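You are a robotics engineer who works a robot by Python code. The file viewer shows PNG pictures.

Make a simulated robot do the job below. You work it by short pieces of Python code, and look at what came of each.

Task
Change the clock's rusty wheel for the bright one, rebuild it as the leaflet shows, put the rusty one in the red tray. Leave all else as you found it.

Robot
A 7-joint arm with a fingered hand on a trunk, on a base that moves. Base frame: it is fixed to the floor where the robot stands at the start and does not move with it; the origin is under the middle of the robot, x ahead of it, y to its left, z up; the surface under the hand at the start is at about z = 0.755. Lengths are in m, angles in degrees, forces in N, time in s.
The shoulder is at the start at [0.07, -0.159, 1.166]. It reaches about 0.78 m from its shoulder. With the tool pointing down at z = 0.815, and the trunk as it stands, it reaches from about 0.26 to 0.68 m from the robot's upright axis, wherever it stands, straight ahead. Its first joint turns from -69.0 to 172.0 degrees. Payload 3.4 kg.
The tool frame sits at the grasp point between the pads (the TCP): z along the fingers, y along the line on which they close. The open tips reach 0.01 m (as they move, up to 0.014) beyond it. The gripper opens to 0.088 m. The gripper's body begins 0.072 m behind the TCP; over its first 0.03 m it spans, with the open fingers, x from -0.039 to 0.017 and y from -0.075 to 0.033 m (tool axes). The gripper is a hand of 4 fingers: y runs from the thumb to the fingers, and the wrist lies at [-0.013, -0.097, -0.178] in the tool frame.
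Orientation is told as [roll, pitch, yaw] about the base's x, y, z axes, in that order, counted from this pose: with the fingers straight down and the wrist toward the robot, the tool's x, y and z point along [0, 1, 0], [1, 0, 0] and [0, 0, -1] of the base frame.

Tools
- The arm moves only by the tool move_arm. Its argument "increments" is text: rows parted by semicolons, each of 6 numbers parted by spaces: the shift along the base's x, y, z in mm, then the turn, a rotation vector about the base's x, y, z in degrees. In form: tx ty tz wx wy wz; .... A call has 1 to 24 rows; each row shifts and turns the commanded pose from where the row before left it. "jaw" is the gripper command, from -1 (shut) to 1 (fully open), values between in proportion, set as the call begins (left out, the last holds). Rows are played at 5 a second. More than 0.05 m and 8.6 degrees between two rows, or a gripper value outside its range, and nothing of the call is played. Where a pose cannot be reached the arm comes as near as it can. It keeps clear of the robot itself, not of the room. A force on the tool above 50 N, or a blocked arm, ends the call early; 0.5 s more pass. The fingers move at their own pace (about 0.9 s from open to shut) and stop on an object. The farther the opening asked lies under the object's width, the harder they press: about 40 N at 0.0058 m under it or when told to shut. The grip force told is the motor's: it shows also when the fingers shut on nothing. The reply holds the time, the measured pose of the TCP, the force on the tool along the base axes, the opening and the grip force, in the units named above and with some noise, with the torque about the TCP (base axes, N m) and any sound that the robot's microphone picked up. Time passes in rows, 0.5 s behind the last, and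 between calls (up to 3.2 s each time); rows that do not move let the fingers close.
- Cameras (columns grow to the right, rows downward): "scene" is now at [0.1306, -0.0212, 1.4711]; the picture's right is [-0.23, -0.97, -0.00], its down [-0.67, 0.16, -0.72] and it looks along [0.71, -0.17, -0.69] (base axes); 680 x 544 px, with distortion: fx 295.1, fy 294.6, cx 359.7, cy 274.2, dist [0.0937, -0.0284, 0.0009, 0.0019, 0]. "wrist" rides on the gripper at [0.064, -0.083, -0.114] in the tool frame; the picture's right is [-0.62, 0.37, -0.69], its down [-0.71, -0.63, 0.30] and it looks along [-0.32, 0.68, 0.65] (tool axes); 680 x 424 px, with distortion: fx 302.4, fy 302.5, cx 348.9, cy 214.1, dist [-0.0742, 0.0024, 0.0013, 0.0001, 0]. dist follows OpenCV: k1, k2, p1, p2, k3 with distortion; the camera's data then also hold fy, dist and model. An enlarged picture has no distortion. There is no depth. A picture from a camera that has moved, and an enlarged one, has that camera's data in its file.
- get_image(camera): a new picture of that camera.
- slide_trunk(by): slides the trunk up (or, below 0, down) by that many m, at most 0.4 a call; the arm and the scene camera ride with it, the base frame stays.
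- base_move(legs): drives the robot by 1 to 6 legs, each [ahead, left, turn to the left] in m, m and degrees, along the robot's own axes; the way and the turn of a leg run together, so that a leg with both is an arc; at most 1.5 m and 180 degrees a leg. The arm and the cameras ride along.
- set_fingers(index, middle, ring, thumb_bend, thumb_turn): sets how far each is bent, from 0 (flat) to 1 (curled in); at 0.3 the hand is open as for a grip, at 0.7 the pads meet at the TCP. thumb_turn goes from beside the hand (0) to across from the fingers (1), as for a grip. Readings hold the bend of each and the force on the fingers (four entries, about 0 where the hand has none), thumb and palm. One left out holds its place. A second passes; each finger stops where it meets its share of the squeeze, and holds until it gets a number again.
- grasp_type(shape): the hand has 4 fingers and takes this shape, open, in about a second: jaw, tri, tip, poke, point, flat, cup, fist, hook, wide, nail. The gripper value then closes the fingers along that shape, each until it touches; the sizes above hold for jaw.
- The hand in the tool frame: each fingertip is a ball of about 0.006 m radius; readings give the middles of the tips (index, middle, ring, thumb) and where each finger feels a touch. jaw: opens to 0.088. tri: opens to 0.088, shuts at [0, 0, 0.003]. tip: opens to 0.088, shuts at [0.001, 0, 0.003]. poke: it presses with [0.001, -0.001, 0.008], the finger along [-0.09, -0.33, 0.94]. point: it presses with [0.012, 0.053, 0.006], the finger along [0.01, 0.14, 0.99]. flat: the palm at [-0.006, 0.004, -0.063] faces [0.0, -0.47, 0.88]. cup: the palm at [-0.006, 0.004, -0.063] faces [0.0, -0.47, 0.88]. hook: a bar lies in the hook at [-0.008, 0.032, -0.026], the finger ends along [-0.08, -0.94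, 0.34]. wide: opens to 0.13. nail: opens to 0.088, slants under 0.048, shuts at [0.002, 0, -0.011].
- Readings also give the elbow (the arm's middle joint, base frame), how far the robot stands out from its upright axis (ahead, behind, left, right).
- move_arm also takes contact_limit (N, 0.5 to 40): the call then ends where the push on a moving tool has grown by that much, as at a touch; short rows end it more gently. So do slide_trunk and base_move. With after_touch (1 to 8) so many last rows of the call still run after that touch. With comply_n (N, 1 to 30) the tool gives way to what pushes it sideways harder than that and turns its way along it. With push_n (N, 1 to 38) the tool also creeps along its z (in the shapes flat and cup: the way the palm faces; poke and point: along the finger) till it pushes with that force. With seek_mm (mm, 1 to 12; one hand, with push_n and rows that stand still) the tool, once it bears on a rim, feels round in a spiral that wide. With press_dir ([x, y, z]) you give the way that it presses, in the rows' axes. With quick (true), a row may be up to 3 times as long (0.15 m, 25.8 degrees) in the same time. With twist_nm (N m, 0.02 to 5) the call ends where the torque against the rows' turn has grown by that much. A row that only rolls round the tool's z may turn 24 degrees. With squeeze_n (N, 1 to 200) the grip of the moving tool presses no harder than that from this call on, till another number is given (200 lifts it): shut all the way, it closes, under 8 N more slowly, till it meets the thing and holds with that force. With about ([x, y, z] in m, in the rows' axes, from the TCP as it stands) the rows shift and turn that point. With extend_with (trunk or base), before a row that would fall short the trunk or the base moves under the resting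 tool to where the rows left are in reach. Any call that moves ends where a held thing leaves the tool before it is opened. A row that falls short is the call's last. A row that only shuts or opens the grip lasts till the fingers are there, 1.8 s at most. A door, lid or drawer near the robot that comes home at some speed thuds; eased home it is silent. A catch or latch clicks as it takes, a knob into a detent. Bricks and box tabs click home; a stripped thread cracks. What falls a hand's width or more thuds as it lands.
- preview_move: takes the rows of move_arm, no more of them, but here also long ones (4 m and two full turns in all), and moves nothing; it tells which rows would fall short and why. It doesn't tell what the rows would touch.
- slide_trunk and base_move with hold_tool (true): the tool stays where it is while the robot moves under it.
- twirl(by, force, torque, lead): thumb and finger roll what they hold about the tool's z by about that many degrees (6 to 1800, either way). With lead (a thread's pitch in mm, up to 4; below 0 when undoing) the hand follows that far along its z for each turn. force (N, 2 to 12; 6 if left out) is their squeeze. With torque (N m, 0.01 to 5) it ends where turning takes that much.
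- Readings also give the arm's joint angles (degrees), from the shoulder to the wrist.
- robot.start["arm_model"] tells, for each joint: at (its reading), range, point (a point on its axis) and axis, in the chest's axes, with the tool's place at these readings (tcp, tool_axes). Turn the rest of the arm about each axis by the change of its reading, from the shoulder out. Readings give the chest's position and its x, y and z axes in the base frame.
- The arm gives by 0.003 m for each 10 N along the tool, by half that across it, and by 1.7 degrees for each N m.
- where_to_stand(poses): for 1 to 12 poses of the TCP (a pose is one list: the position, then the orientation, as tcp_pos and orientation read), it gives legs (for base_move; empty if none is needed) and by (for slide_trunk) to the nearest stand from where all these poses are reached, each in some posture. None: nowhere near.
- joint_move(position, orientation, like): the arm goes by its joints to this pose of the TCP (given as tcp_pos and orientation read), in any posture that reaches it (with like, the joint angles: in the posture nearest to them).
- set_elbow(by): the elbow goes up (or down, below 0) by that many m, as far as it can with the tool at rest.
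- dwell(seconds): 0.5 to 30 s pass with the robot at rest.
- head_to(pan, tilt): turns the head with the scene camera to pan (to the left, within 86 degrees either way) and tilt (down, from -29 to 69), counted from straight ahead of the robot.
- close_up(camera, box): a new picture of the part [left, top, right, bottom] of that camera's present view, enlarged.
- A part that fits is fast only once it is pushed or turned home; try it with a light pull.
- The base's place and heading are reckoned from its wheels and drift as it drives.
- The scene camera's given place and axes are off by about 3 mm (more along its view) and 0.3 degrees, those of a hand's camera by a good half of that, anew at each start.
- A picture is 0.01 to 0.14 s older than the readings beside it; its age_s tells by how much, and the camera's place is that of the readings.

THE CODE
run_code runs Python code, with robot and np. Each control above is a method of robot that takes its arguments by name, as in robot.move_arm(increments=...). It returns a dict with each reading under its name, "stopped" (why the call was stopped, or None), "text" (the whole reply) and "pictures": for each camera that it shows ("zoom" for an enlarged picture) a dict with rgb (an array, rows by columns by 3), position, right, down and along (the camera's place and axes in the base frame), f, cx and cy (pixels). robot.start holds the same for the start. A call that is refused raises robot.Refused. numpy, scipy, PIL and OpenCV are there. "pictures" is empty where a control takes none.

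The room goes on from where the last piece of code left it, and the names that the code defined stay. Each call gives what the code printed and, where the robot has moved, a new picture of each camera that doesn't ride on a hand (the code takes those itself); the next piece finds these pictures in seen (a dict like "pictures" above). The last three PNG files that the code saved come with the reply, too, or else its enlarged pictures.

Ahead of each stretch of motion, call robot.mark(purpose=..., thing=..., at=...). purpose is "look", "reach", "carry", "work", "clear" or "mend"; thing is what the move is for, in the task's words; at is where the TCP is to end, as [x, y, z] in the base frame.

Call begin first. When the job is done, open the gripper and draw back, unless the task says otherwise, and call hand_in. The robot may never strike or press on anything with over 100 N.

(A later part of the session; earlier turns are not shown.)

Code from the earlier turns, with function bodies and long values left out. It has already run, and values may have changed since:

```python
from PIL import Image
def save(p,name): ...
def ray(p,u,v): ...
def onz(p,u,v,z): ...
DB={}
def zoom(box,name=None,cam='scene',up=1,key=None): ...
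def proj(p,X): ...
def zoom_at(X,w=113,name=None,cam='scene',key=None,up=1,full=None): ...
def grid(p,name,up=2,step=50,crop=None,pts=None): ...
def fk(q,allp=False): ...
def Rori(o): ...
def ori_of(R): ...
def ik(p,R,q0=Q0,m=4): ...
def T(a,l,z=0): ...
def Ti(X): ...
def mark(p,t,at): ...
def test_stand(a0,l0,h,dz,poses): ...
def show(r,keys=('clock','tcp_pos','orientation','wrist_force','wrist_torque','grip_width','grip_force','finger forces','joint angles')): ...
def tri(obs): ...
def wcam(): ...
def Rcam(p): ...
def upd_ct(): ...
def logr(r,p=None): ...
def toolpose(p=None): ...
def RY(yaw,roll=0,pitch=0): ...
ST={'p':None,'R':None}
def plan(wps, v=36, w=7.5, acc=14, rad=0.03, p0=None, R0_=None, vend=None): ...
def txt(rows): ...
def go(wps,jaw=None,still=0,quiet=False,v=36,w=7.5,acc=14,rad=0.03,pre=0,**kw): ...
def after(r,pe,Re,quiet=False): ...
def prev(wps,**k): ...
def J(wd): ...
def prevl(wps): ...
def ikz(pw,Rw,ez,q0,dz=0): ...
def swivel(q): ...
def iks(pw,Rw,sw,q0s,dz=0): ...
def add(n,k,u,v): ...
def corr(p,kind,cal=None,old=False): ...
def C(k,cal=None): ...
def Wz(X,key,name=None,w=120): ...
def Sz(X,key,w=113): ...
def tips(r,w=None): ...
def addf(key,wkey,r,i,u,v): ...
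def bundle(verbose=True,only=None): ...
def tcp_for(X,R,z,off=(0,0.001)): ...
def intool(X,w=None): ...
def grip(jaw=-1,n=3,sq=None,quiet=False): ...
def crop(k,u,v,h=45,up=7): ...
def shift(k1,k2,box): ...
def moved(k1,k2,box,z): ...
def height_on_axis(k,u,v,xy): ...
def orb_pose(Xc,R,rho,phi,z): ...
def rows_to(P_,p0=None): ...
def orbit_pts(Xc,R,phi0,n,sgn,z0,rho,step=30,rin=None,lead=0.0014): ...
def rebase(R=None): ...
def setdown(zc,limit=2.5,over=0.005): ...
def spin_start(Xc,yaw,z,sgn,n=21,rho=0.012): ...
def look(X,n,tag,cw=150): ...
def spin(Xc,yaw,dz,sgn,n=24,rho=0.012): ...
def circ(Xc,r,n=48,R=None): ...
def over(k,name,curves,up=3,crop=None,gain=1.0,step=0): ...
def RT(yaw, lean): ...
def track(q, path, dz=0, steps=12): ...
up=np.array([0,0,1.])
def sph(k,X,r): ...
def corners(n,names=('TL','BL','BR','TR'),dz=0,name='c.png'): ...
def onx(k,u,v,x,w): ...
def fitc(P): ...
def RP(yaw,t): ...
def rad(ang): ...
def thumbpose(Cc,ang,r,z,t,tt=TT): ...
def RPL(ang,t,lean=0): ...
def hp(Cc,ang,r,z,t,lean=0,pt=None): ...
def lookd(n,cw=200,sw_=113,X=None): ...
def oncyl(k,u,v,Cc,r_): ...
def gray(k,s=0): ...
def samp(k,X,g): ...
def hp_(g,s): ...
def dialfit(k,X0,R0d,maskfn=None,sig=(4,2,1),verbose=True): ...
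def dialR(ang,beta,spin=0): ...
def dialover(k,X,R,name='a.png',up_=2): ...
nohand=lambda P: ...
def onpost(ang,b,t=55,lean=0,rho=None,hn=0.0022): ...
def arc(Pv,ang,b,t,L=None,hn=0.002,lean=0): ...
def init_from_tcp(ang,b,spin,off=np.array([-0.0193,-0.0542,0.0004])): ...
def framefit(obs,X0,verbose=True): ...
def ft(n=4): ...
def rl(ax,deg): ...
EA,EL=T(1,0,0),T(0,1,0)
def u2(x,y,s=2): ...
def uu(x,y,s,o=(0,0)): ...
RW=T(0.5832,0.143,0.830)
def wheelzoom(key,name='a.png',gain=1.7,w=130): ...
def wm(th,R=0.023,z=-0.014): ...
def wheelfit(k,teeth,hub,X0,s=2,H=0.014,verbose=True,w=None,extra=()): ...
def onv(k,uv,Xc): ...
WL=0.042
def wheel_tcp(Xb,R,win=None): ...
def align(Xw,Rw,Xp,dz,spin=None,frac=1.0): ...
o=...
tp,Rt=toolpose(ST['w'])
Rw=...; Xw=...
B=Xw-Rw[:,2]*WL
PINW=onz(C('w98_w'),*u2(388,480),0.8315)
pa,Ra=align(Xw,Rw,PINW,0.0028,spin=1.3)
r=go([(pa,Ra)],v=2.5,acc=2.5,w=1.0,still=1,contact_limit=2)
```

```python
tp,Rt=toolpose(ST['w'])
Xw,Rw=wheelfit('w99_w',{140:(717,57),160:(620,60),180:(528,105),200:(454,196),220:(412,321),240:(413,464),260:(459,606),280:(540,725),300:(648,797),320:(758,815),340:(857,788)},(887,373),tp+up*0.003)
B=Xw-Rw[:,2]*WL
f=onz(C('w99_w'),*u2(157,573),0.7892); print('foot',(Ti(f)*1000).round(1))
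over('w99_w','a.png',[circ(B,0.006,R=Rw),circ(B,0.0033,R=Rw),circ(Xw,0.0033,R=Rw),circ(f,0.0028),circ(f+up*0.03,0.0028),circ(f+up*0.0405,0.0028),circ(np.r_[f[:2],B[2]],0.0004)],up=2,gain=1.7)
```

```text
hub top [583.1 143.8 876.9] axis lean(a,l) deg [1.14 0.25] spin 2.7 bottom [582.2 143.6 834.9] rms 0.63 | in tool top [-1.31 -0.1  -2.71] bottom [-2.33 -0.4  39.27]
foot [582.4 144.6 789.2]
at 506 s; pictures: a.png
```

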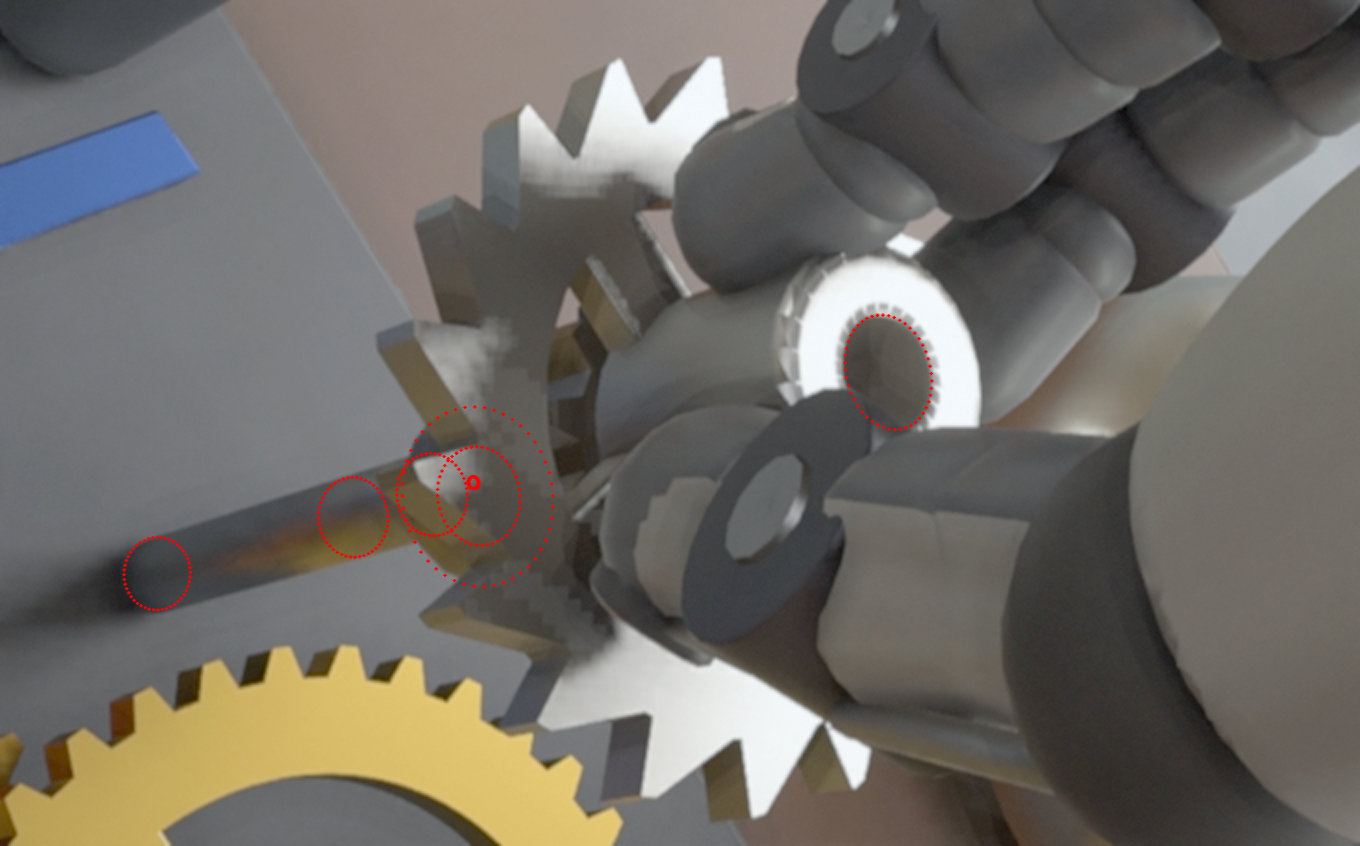

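```python
p=ST['p']+T(-0.0001,0.001,-0.0008); Ra=rl(up,-0.8)@rl(EL,-0.5)@ST['R']
r=go([(p,Ra),(p-up*0.028,Ra)],v=3.2,acc=1.6,w=1.0,still=1,contact_limit=3.0,rad=0.0005); print(r['fingertips'],r.get('touch'))
wheelzoom('w100_w',gain=1.3); DB['w100']=ST['w']
```

```text
table pose [582.1 144.9 847.1] err [ 0.1 -2.1  0.6] rot err [-0.32  0.14  0.21]
clock: 509.2 | wrist_force: [0.7, 0.3, -0.4] | wrist_torque: [0.01, 0.0, -0.04] | grip_width: 0.0042 | grip_force: 3.4 | finger forces: [2.5, 2.8, 0.1, 0.0, 4.0, 0.0] | joint angles: [100.9, 15.0, 50.8, 106.5, -137.3, -49.4, 103.6] | stopped: None
   > touch: [[0.0047, 0.0042, 0.0039], [-0.0063, 0.0061, 0.0025], -, [-0.0004, -0.0071, 0.0032]]
   > joints allow a turn about the tool's z of: [130.0, -160.0]
[[0.0077, 0.0069, 0.0042], [-0.0071, 0.0095, 0.0032], [-0.0205, -0.005, -0.0529], [0.0006, -0.01, 0.0034]] [[0.0047, 0.0042, 0.0039], [-0.0063, 0.0061, 0.0025], None, [-0.0004, -0.0071, 0.0032]]
at 509 s; pictures: scene, a.png
```

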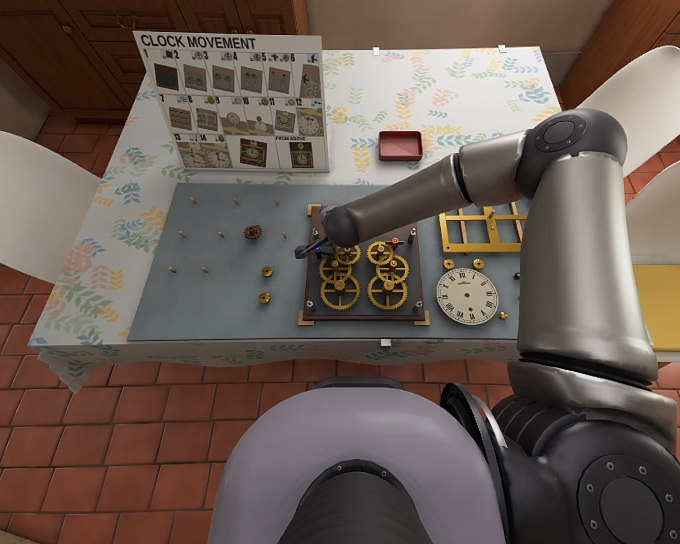

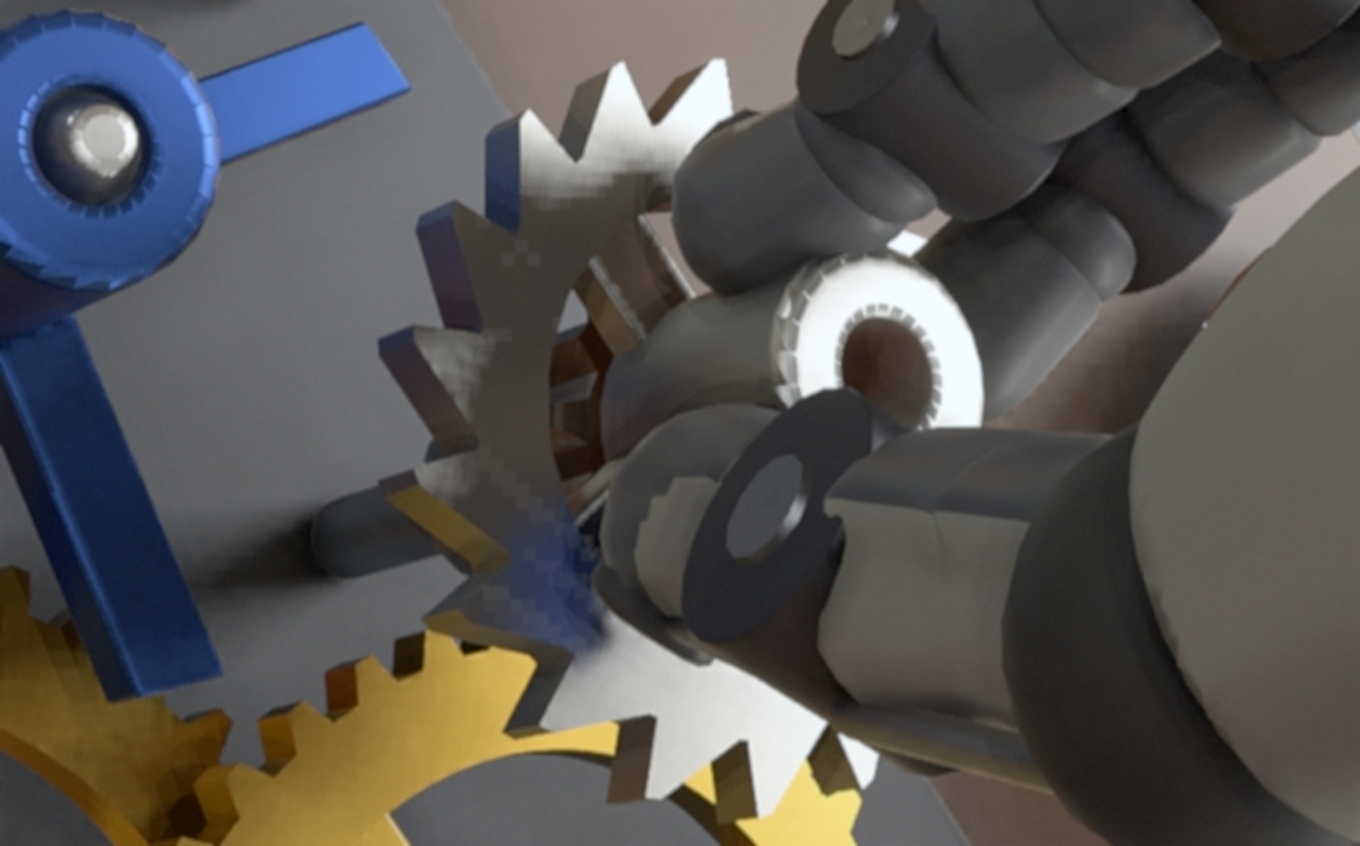

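```python
r=go([(ST['p']+T(0.0003,0.0003,-0.0225),None)],v=2.5,acc=2,still=1,contact_limit=3.0); print(r['fingertips'],r.get('touch'))
print([l for l in r['text'].split('\n') if 'sound' in l.lower() or 'heard' in l.lower()])
wheelzoom('w101_w',gain=1.3); DB['w101']=ST['w']
```

```text
table pose [582.2 145.2 826.4] err [-0.1 -2.1  2.4] rot err [-0.21  0.07  0.17]
clock: 512.0 | wrist_force: [1.5, -0.2, 0.8] | wrist_torque: [0.0, 0.02, 0.0] | grip_width: 0.0047 | grip_force: 3.5 | finger forces: [2.0, 3.2, 0.0, 0.0, 4.0, 0.1] | joint angles: [97.9, 14.1, 50.0, 104.3, -140.2, -49.0, 105.0] | stopped: stopped in row 12: the force on the tool changed by as much as was asked; the commanded pose now lies on the row's line, as far along as the tool got
   > touch: [[0.0051, 0.0025, 0.0049], [-0.0056, 0.0062, 0.0023], -, [-0.0012, -0.007, 0.0035]]
   > joints allow a turn about the tool's z of: [130.0, -160.0]
   > stopped in row 12: the force on the tool changed by as much as was asked; the commanded pose now lies on the row's line, as far along as the tool got
[[0.0079, 0.0062, 0.0037], [-0.0071, 0.0095, 0.0032], [-0.0205, -0.005, -0.0529], [-0.0009, -0.0109, 0.0028]] [[0.0051, 0.0025, 0.0049], [-0.0056, 0.0062, 0.0023], None, [-0.0012, -0.007, 0.0035]]
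[]
at 512 s; pictures: scene, a.png
```

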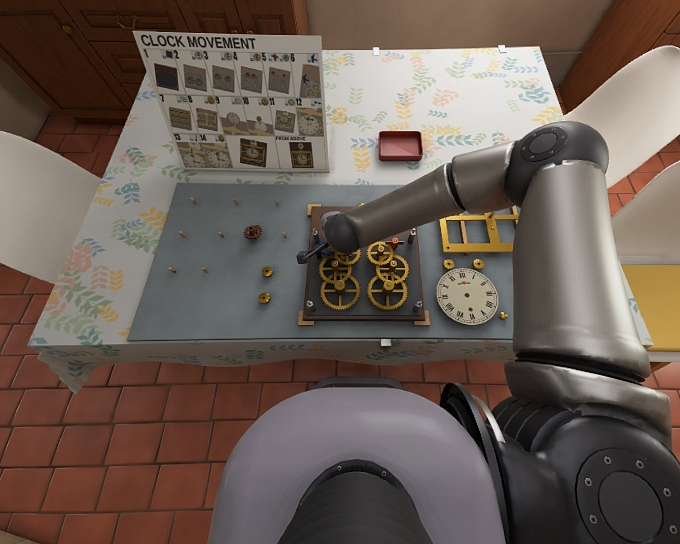

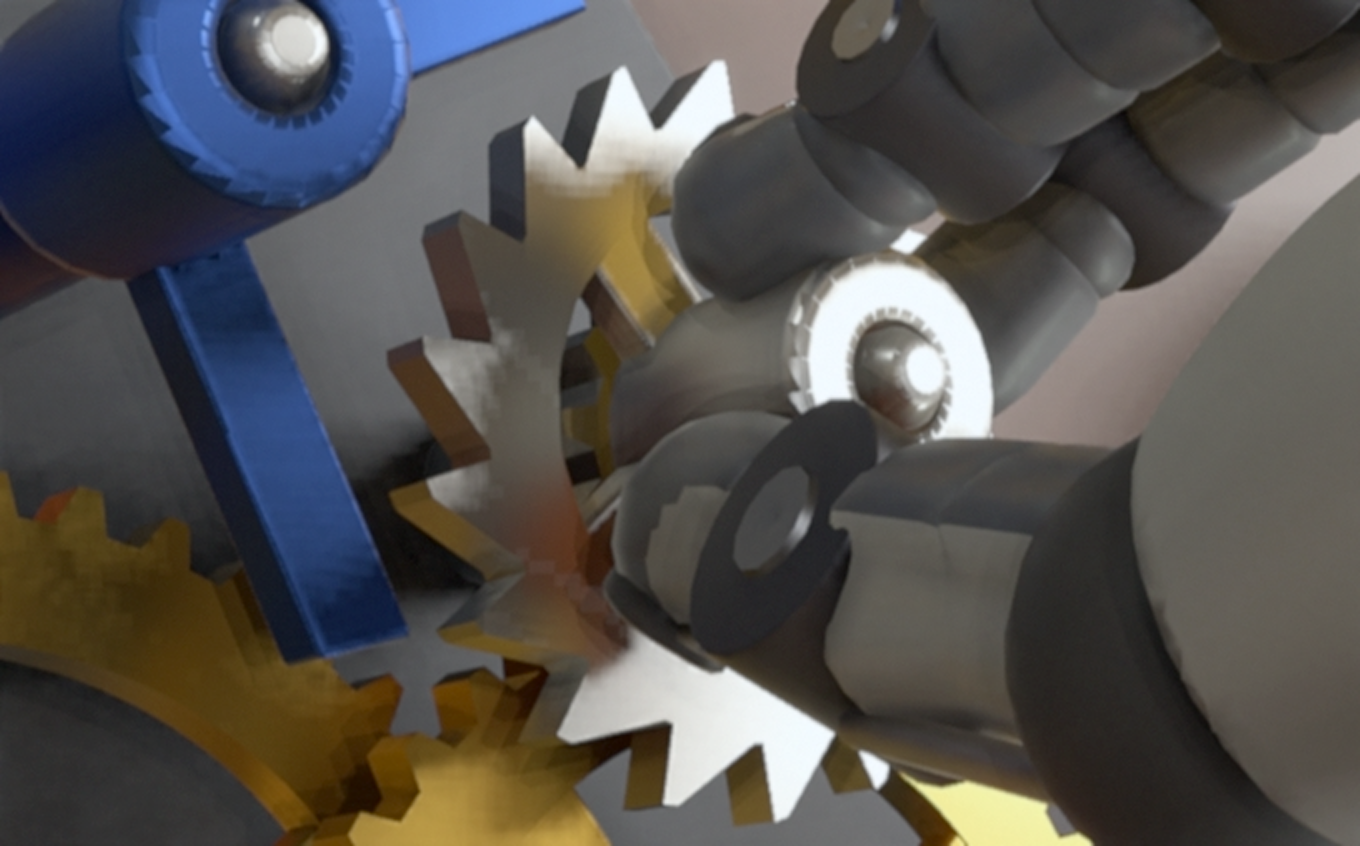

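```python
mark('clear','bright wheel',ST['p']+up*0.06)
FR=T(0.6772,-0.2591,0.785); RFG=RY(47)
pfr=FR+T(0.0024,0.0004,0); pfr[2]=0.7783
wps=[(ST['p']+up*0.055,None),(T(0.66,-0.20,0.875),RFG),(pfr+up*0.055,RFG),(pfr+up*0.032,RFG)]
print(prevl(wps+[(pfr,None)])); print(len(plan(wps,v=40,acc=14,rad=0.02)[0]))
r=grip(J(0.032),3,quiet=True); print(r['fingertips'],r['finger forces'])
wheelzoom('w102_w',gain=1.3); DB['w102']=ST['w']
```

```text
every row is in reach
16
[[0.0066, 0.0226, 0.0026], [-0.0067, 0.0219, 0.0038], [-0.0212, -0.006, -0.0471], [-0.0005, -0.0229, 0.0038]] [0.0, 0.0, 0.0, 0.0, 0.0, 0.1]
at 514 s; pictures: scene, a.png
```

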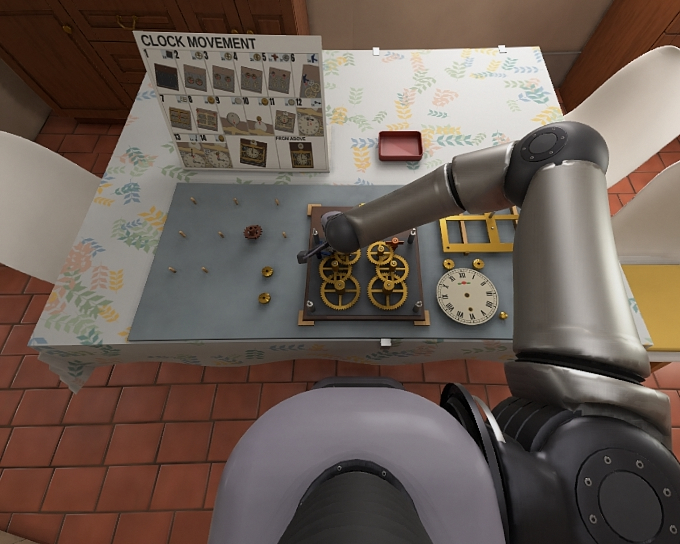

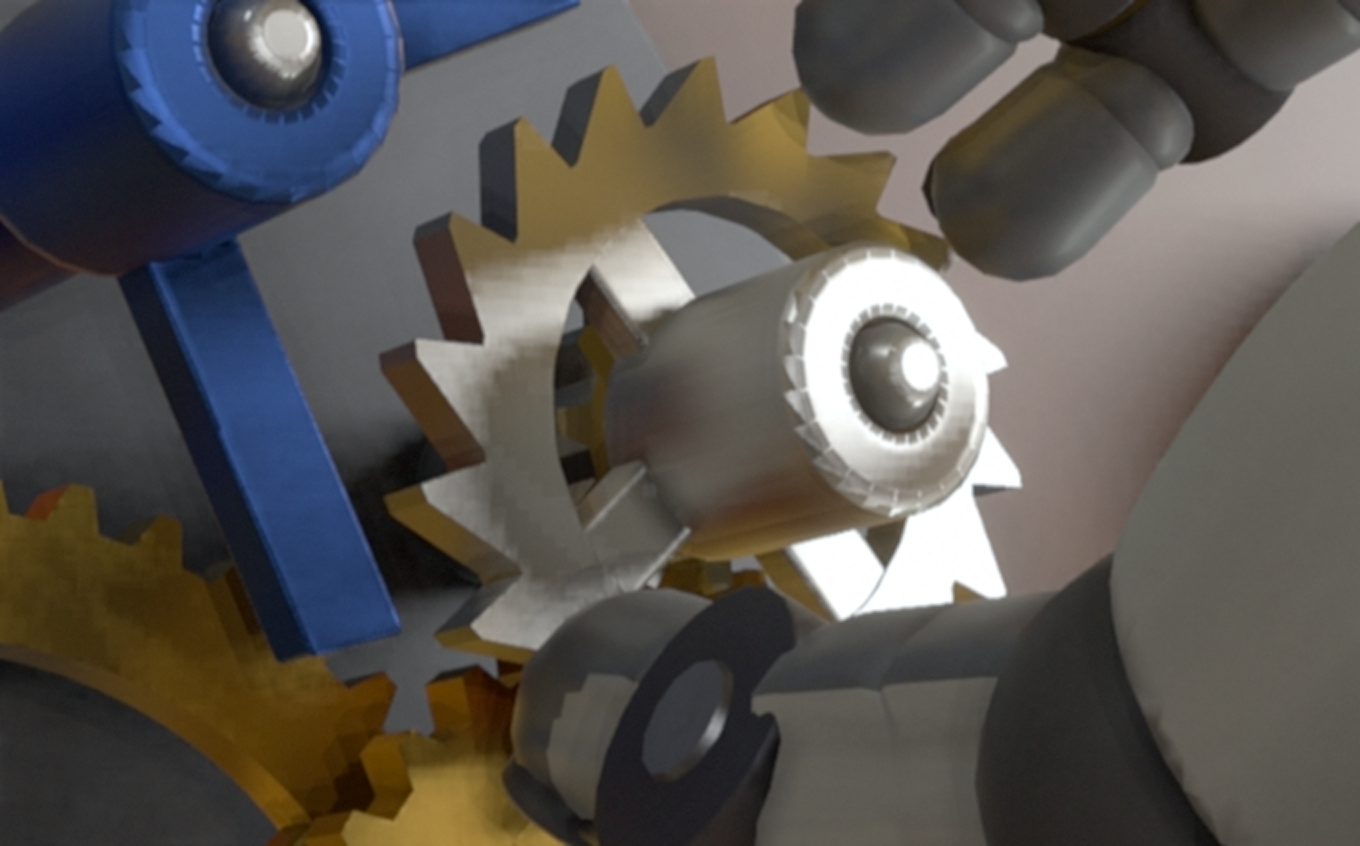

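```python
mark('reach','frame',pfr)
r=go(wps,v=40,acc=14,rad=0.02,jaw=J(0.048),still=1); print(r['fingertips'])
DB['w103']=ST['w']
Sz(FR,'s103_f',w=140); grid(DB['s103_f'],'a.png',up=2,pts=proj(C('s103_f'),tips(r)))
Sz(RW+T(-0.005,0,-0.02),'s103_r',w=113); u,v=proj(C('s103_r'),RW)[0]; grid(DB['s103_r'],'b.png',up=4,step=20,crop=(int(u)-150,int(v)-100,int(u)+150,int(v)+160))
Wz(FR,'w103_f',w=260); grid(DB['w103_f'],'c.png',up=2,pts=proj(C('w103_f'),tips(r)))
```

```text
table pose [ 679.1 -257.3  810.3] err [-0.5  1.4  0. ] rot err [ 0.3  -0.02 -0.04]
clock: 517.6 | wrist_force: [0.7, -0.6, -0.2] | wrist_torque: [0.0, -0.01, -0.04] | grip_width: 0.0465 | grip_force: 0.1 | finger forces: [0.0, 0.0, 0.0, 0.1, 0.0, 0.0] | joint angles: [96.5, 31.4, -1.2, 48.8, -132.8, 49.5, 68.9] | stopped: None
   > joints allow a turn about the tool's z of: [160.0, -10.0]
[[0.0069, 0.0299, 0.0029], [-0.0065, 0.0307, 0.0045], [-0.0212, -0.006, -0.0471], [-0.0005, -0.0295, 0.0025]]
at 518 s; pictures: scene, a.png, b.png, c.png
```

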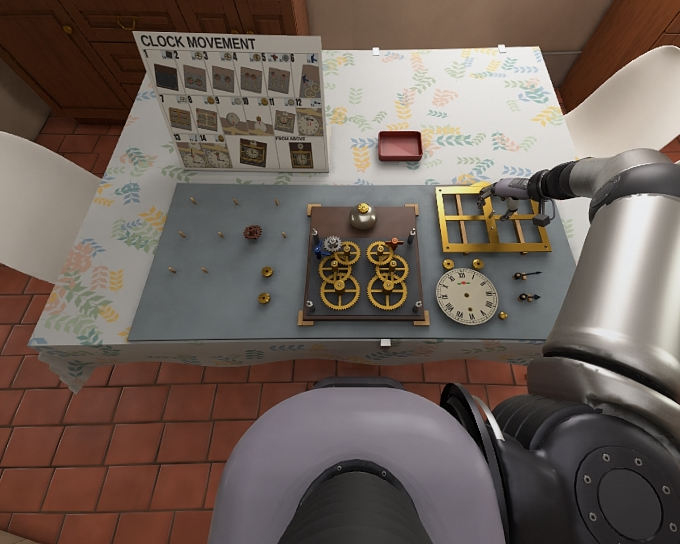

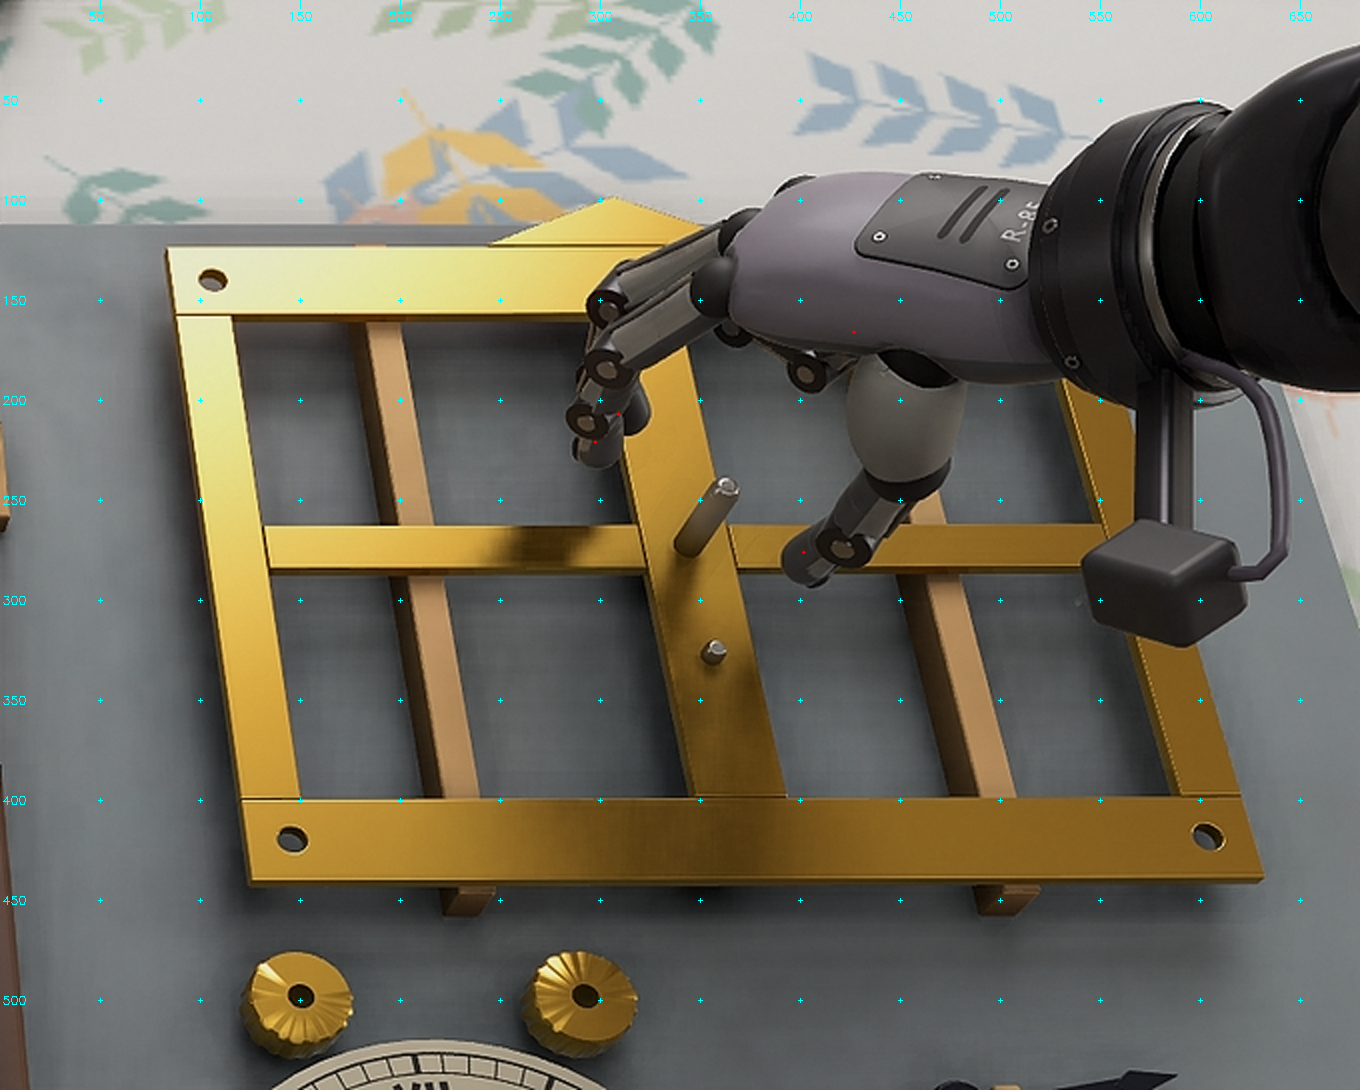

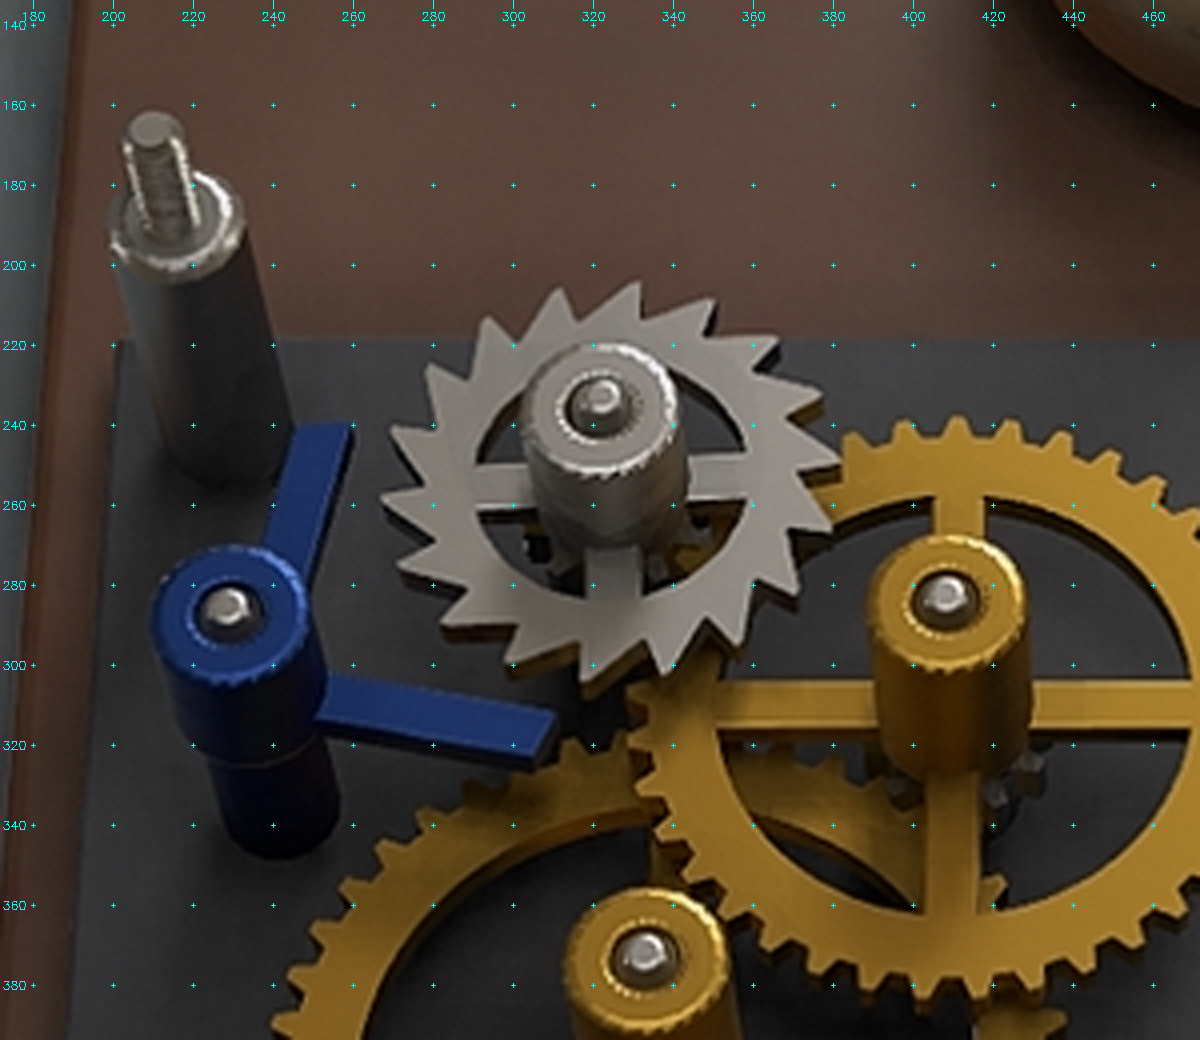

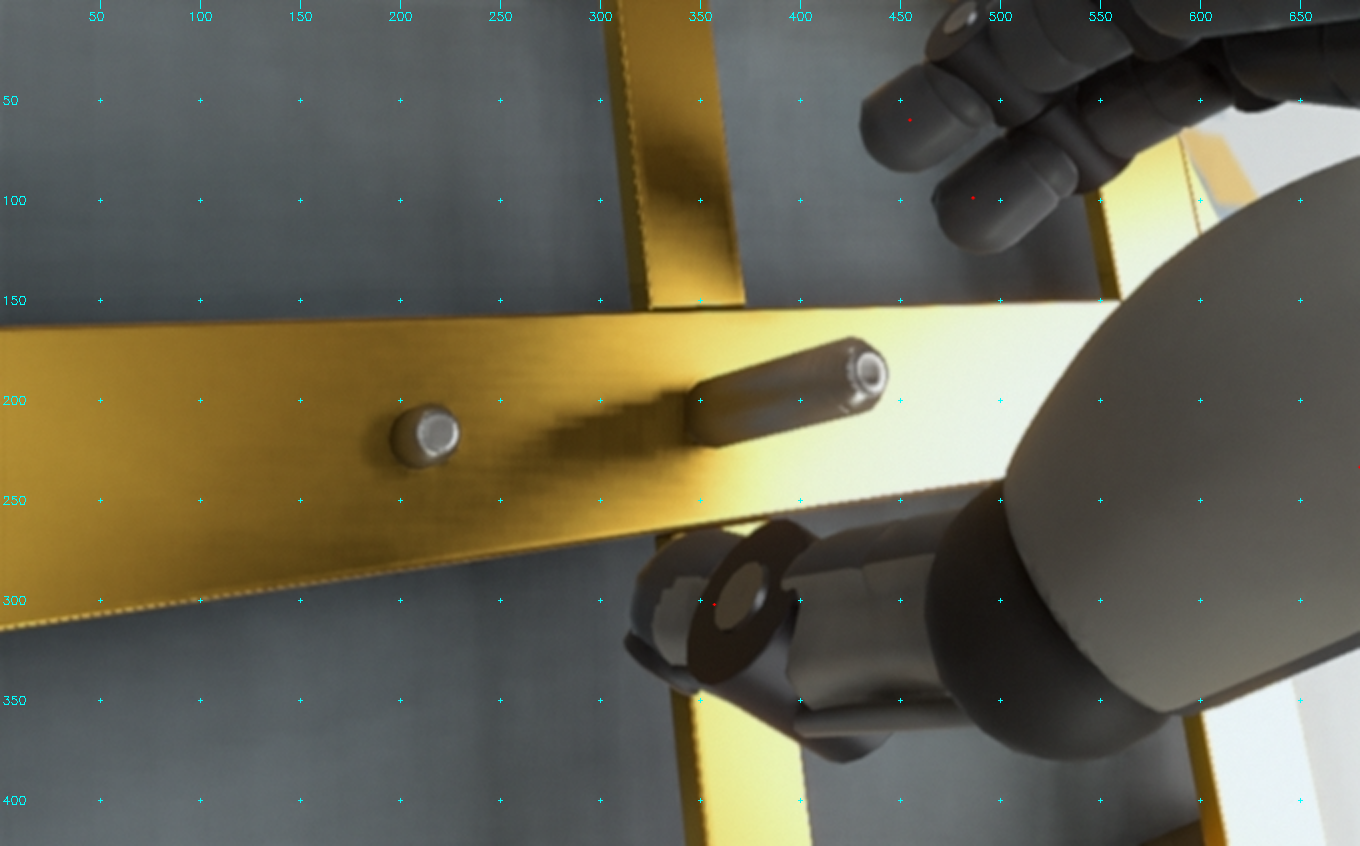

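```python
obs=[('s103_f',n,u2(*uv)) for n,uv in dict(hTL=(212,280),hBL=(292,839),hBR=(1208,836),oTL=(167,248),oBL=(251,880),oBR=(1264,877),apex=(614,196),pin=(716,648),post=(727,486)).items()]
Xf,Rf=framefit(obs,FR)
for z in (0.784,0.785,0.786):
    print(z,'post',(Ti(onz(C('w103_f'),*u2(869,371),z+0.0278))*1000).round(1),'base',(Ti(onz(C('w103_f'),*u2(717,413),z))*1000).round(1),'pin',(Ti(onz(C('w103_f'),*u2(436,433),z+0.0032))*1000).round(1),'cornerTL',(Ti(onz(C('w103_f'),*u2(744,305),z))*1000).round(1))
q=np.array(ST['last']['joint angles']); print(swivel(q))
path=[(pfr,RFG),(pfr+up*0.1,RFG),(T(0.6,-0.1,0.885),RFG),(T(0.516,0.069,0.885),RFG),(T(0.516,0.069,0.828),RFG)]
for o_ in track(q,path): print(o_)
print(prevl(path))
```

```text
centre [ 676.5 -260.7  785.7] rot(a,l,z) [-0.31  0.1  -0.08] rms px 0.68
   TL hole top - stud tip [ 162.3 -330.4  -62.1]
   TR hole top - stud tip [ 163.4 -330.1  -60.8]
   BL hole top - stud tip [ 162.9 -330.7  -61.7]
   BR hole top - stud tip [ 163.2 -329.8  -60.5]
0.784 post [ 678.5 -259.8  811.8] base [ 680.  -259.8  784. ] pin [ 644.2 -259.7  787.2] cornerTL [ 685.8 -247.5  784. ]
0.785 post [ 677.6 -259.9  812.8] base [ 679.3 -259.9  785. ] pin [ 643.7 -259.8  788.2] cornerTL [ 685.  -247.6  785. ]
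0.786 post [ 676.7 -260.1  813.8] base [ 678.5 -260.   786. ] pin [ 643.2 -259.9  789.2] cornerTL [ 684.2 -247.8  786. ]
2.2176566037655614
(array([  89.,   31.,    1.,   42., -131.,   50.,   69.]), np.float64(0.0), 1)
(array([ 111.,   31.,   -7.,   59., -136.,   50.,   72.]), np.float64(0.0), 4)
(array([ 131.,   32.,    3.,  106., -128.,   15.,   58.]), np.float64(0.0), 24)
(array([ 114.,   39.,   42.,  128., -140.,  -30.,   70.]), np.float64(0.0), 58)
(array([ 100.,   39.,   45.,  122., -152.,  -31.,   74.]), np.float64(0.0), 62)
every row is in reach
at 518 s; pictures: scene
```

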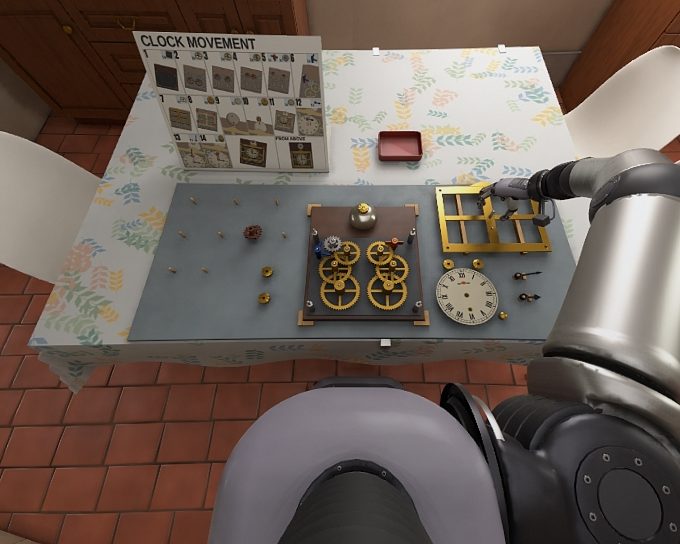

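```python
p=ST['p']+T(0.0012,-0.0009,0)
r=go([(p-up*0.012,None),(p-up*0.0312,None)],v=5,acc=4,still=1,contact_limit=3,rad=0.005); print(r.get('touch'),r['fingertips'],(tips(r)[:,2]*1000).round(1))
DB['w104']=ST['w']; Wz(FR,'w104_f',w=260); grid(DB['w104_f'],'c.png',up=2,pts=proj(C('w104_f'),tips(r)))
```

```text
table pose [ 679.4 -258.7  778.5] err [-1.4  0.9 -0.6] rot err [0.19 0.01 0.11]
clock: 519.7 | wrist_force: [-1.0, -0.3, 0.6] | wrist_torque: [-0.01, -0.03, 0.02] | grip_width: 0.0465 | grip_force: 0.1 | finger forces: [0.0, 0.0, 0.0, 0.0, 0.0, 0.1] | joint angles: [88.2, 30.4, 0.7, 40.6, -130.5, 50.9, 69.1] | stopped: None
   > joints allow a turn about the tool's z of: [160.0, -10.0]
None [[0.0069, 0.0299, 0.0029], [-0.0065, 0.0307, 0.0045], [-0.0212, -0.006, -0.0471], [-0.0005, -0.0295, 0.0025]] [775.6 774.  825.5 775.9]
at 520 s; pictures: scene, c.png
```

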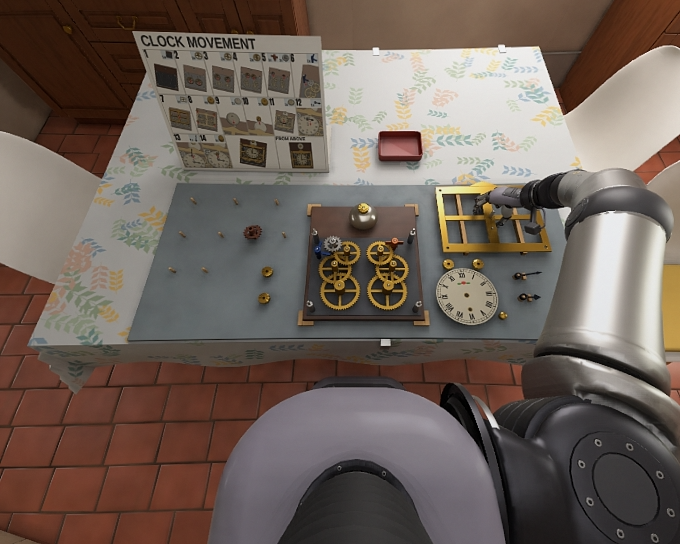

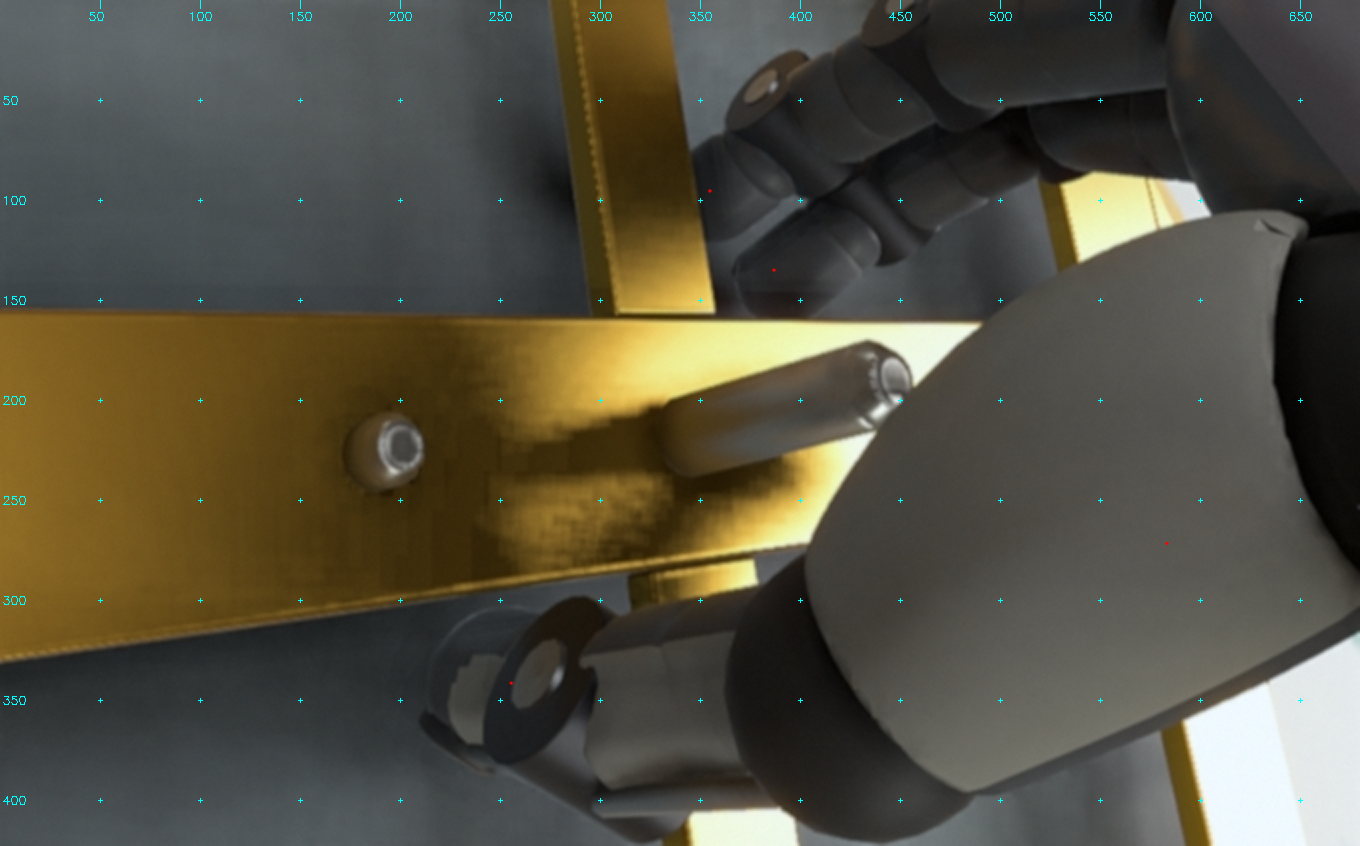

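```python
r=go([(ST['p']+T(0.0014,-0.0008,0),None)],v=3,acc=3,still=3,jaw=-1,squeeze_n=10); print(r.get('touch'),r['fingertips'])
mark('carry','frame',T(0.516,0.069,0.829))
r=go([(ST['p']+up*0.03,None)],v=5,acc=2,still=2); print(r.get('touch'),r['fingertips'])
DB['w105']=ST['w']
Sz(FR+up*0.03,'s105_f',w=150); grid(DB['s105_f'],'a.png',up=2)
Image.fromarray(ST['w']['rgb']).resize((1360,848)).save('b.png')
```

```text
table pose [ 680.5 -259.1  776.9] err [-1.7  1.3 -2.2] rot err [0.23 0.22 0.11]
clock: 521.9 | wrist_force: [0.3, -1.6, -2.3] | wrist_torque: [0.0, -0.02, -0.05] | grip_width: 0.0283 | grip_force: 9.6 | finger forces: [3.8, 3.1, 0.0, 0.0, 7.2, 0.0] | joint angles: [87.7, 30.2, 0.7, 39.7, -130.4, 51.2, 69.5] | stopped: None
   > mean force: [0.22, -0.47, -0.22]
   > touch: [[0.0102, 0.0153, -0.0022], [-0.0098, 0.0238, -0.0031], -, [0.0001, -0.0203, -0.0032]]
   > joints allow a turn about the tool's z of: [160.0, -10.0]
[[0.0102, 0.0153, -0.0022], [-0.0098, 0.0238, -0.0031], None, [0.0001, -0.0203, -0.0032]] [[0.0071, 0.0134, 0.0028], [-0.0071, 0.0225, 0.0026], [-0.0211, -0.0057, -0.0523], [0.0002, -0.0224, 0.0018]]
table pose [ 682.9 -260.6  808.5] err [ 0.7 -0.2 -0.6] rot err [0.13 0.15 0.14]
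clock: 524.5 | wrist_force: [-0.2, 0.1, -7.8] | wrist_torque: [-0.01, 0.03, -0.01] | grip_width: 0.0275 | grip_force: 10.0 | finger forces: [5.5, 4.1, 0.1, 0.1, 10.9, 0.0] | joint angles: [96.2, 32.0, 0.4, 47.7, -135.1, 49.6, 70.3] | stopped: None
   > mean force: [-0.28, -0.15, -8.16]
   > touch: [[0.0101, 0.0154, -0.0029], [-0.0092, 0.025, -0.0046], -, [-0.0002, -0.0203, -0.0024]]
   > joints allow a turn about the tool's z of: [160.0, -10.0]
[[0.0101, 0.0154, -0.0029], [-0.0092, 0.025, -0.0046], None, [-0.0002, -0.0203, -0.0024]] [[0.0071, 0.0134, 0.0028], [-0.007, 0.021, 0.0032], [-0.021, -0.004, -0.0554], [-0.0005, -0.0203, 0.002]]
at 525 s; pictures: scene, a.png, b.png
```

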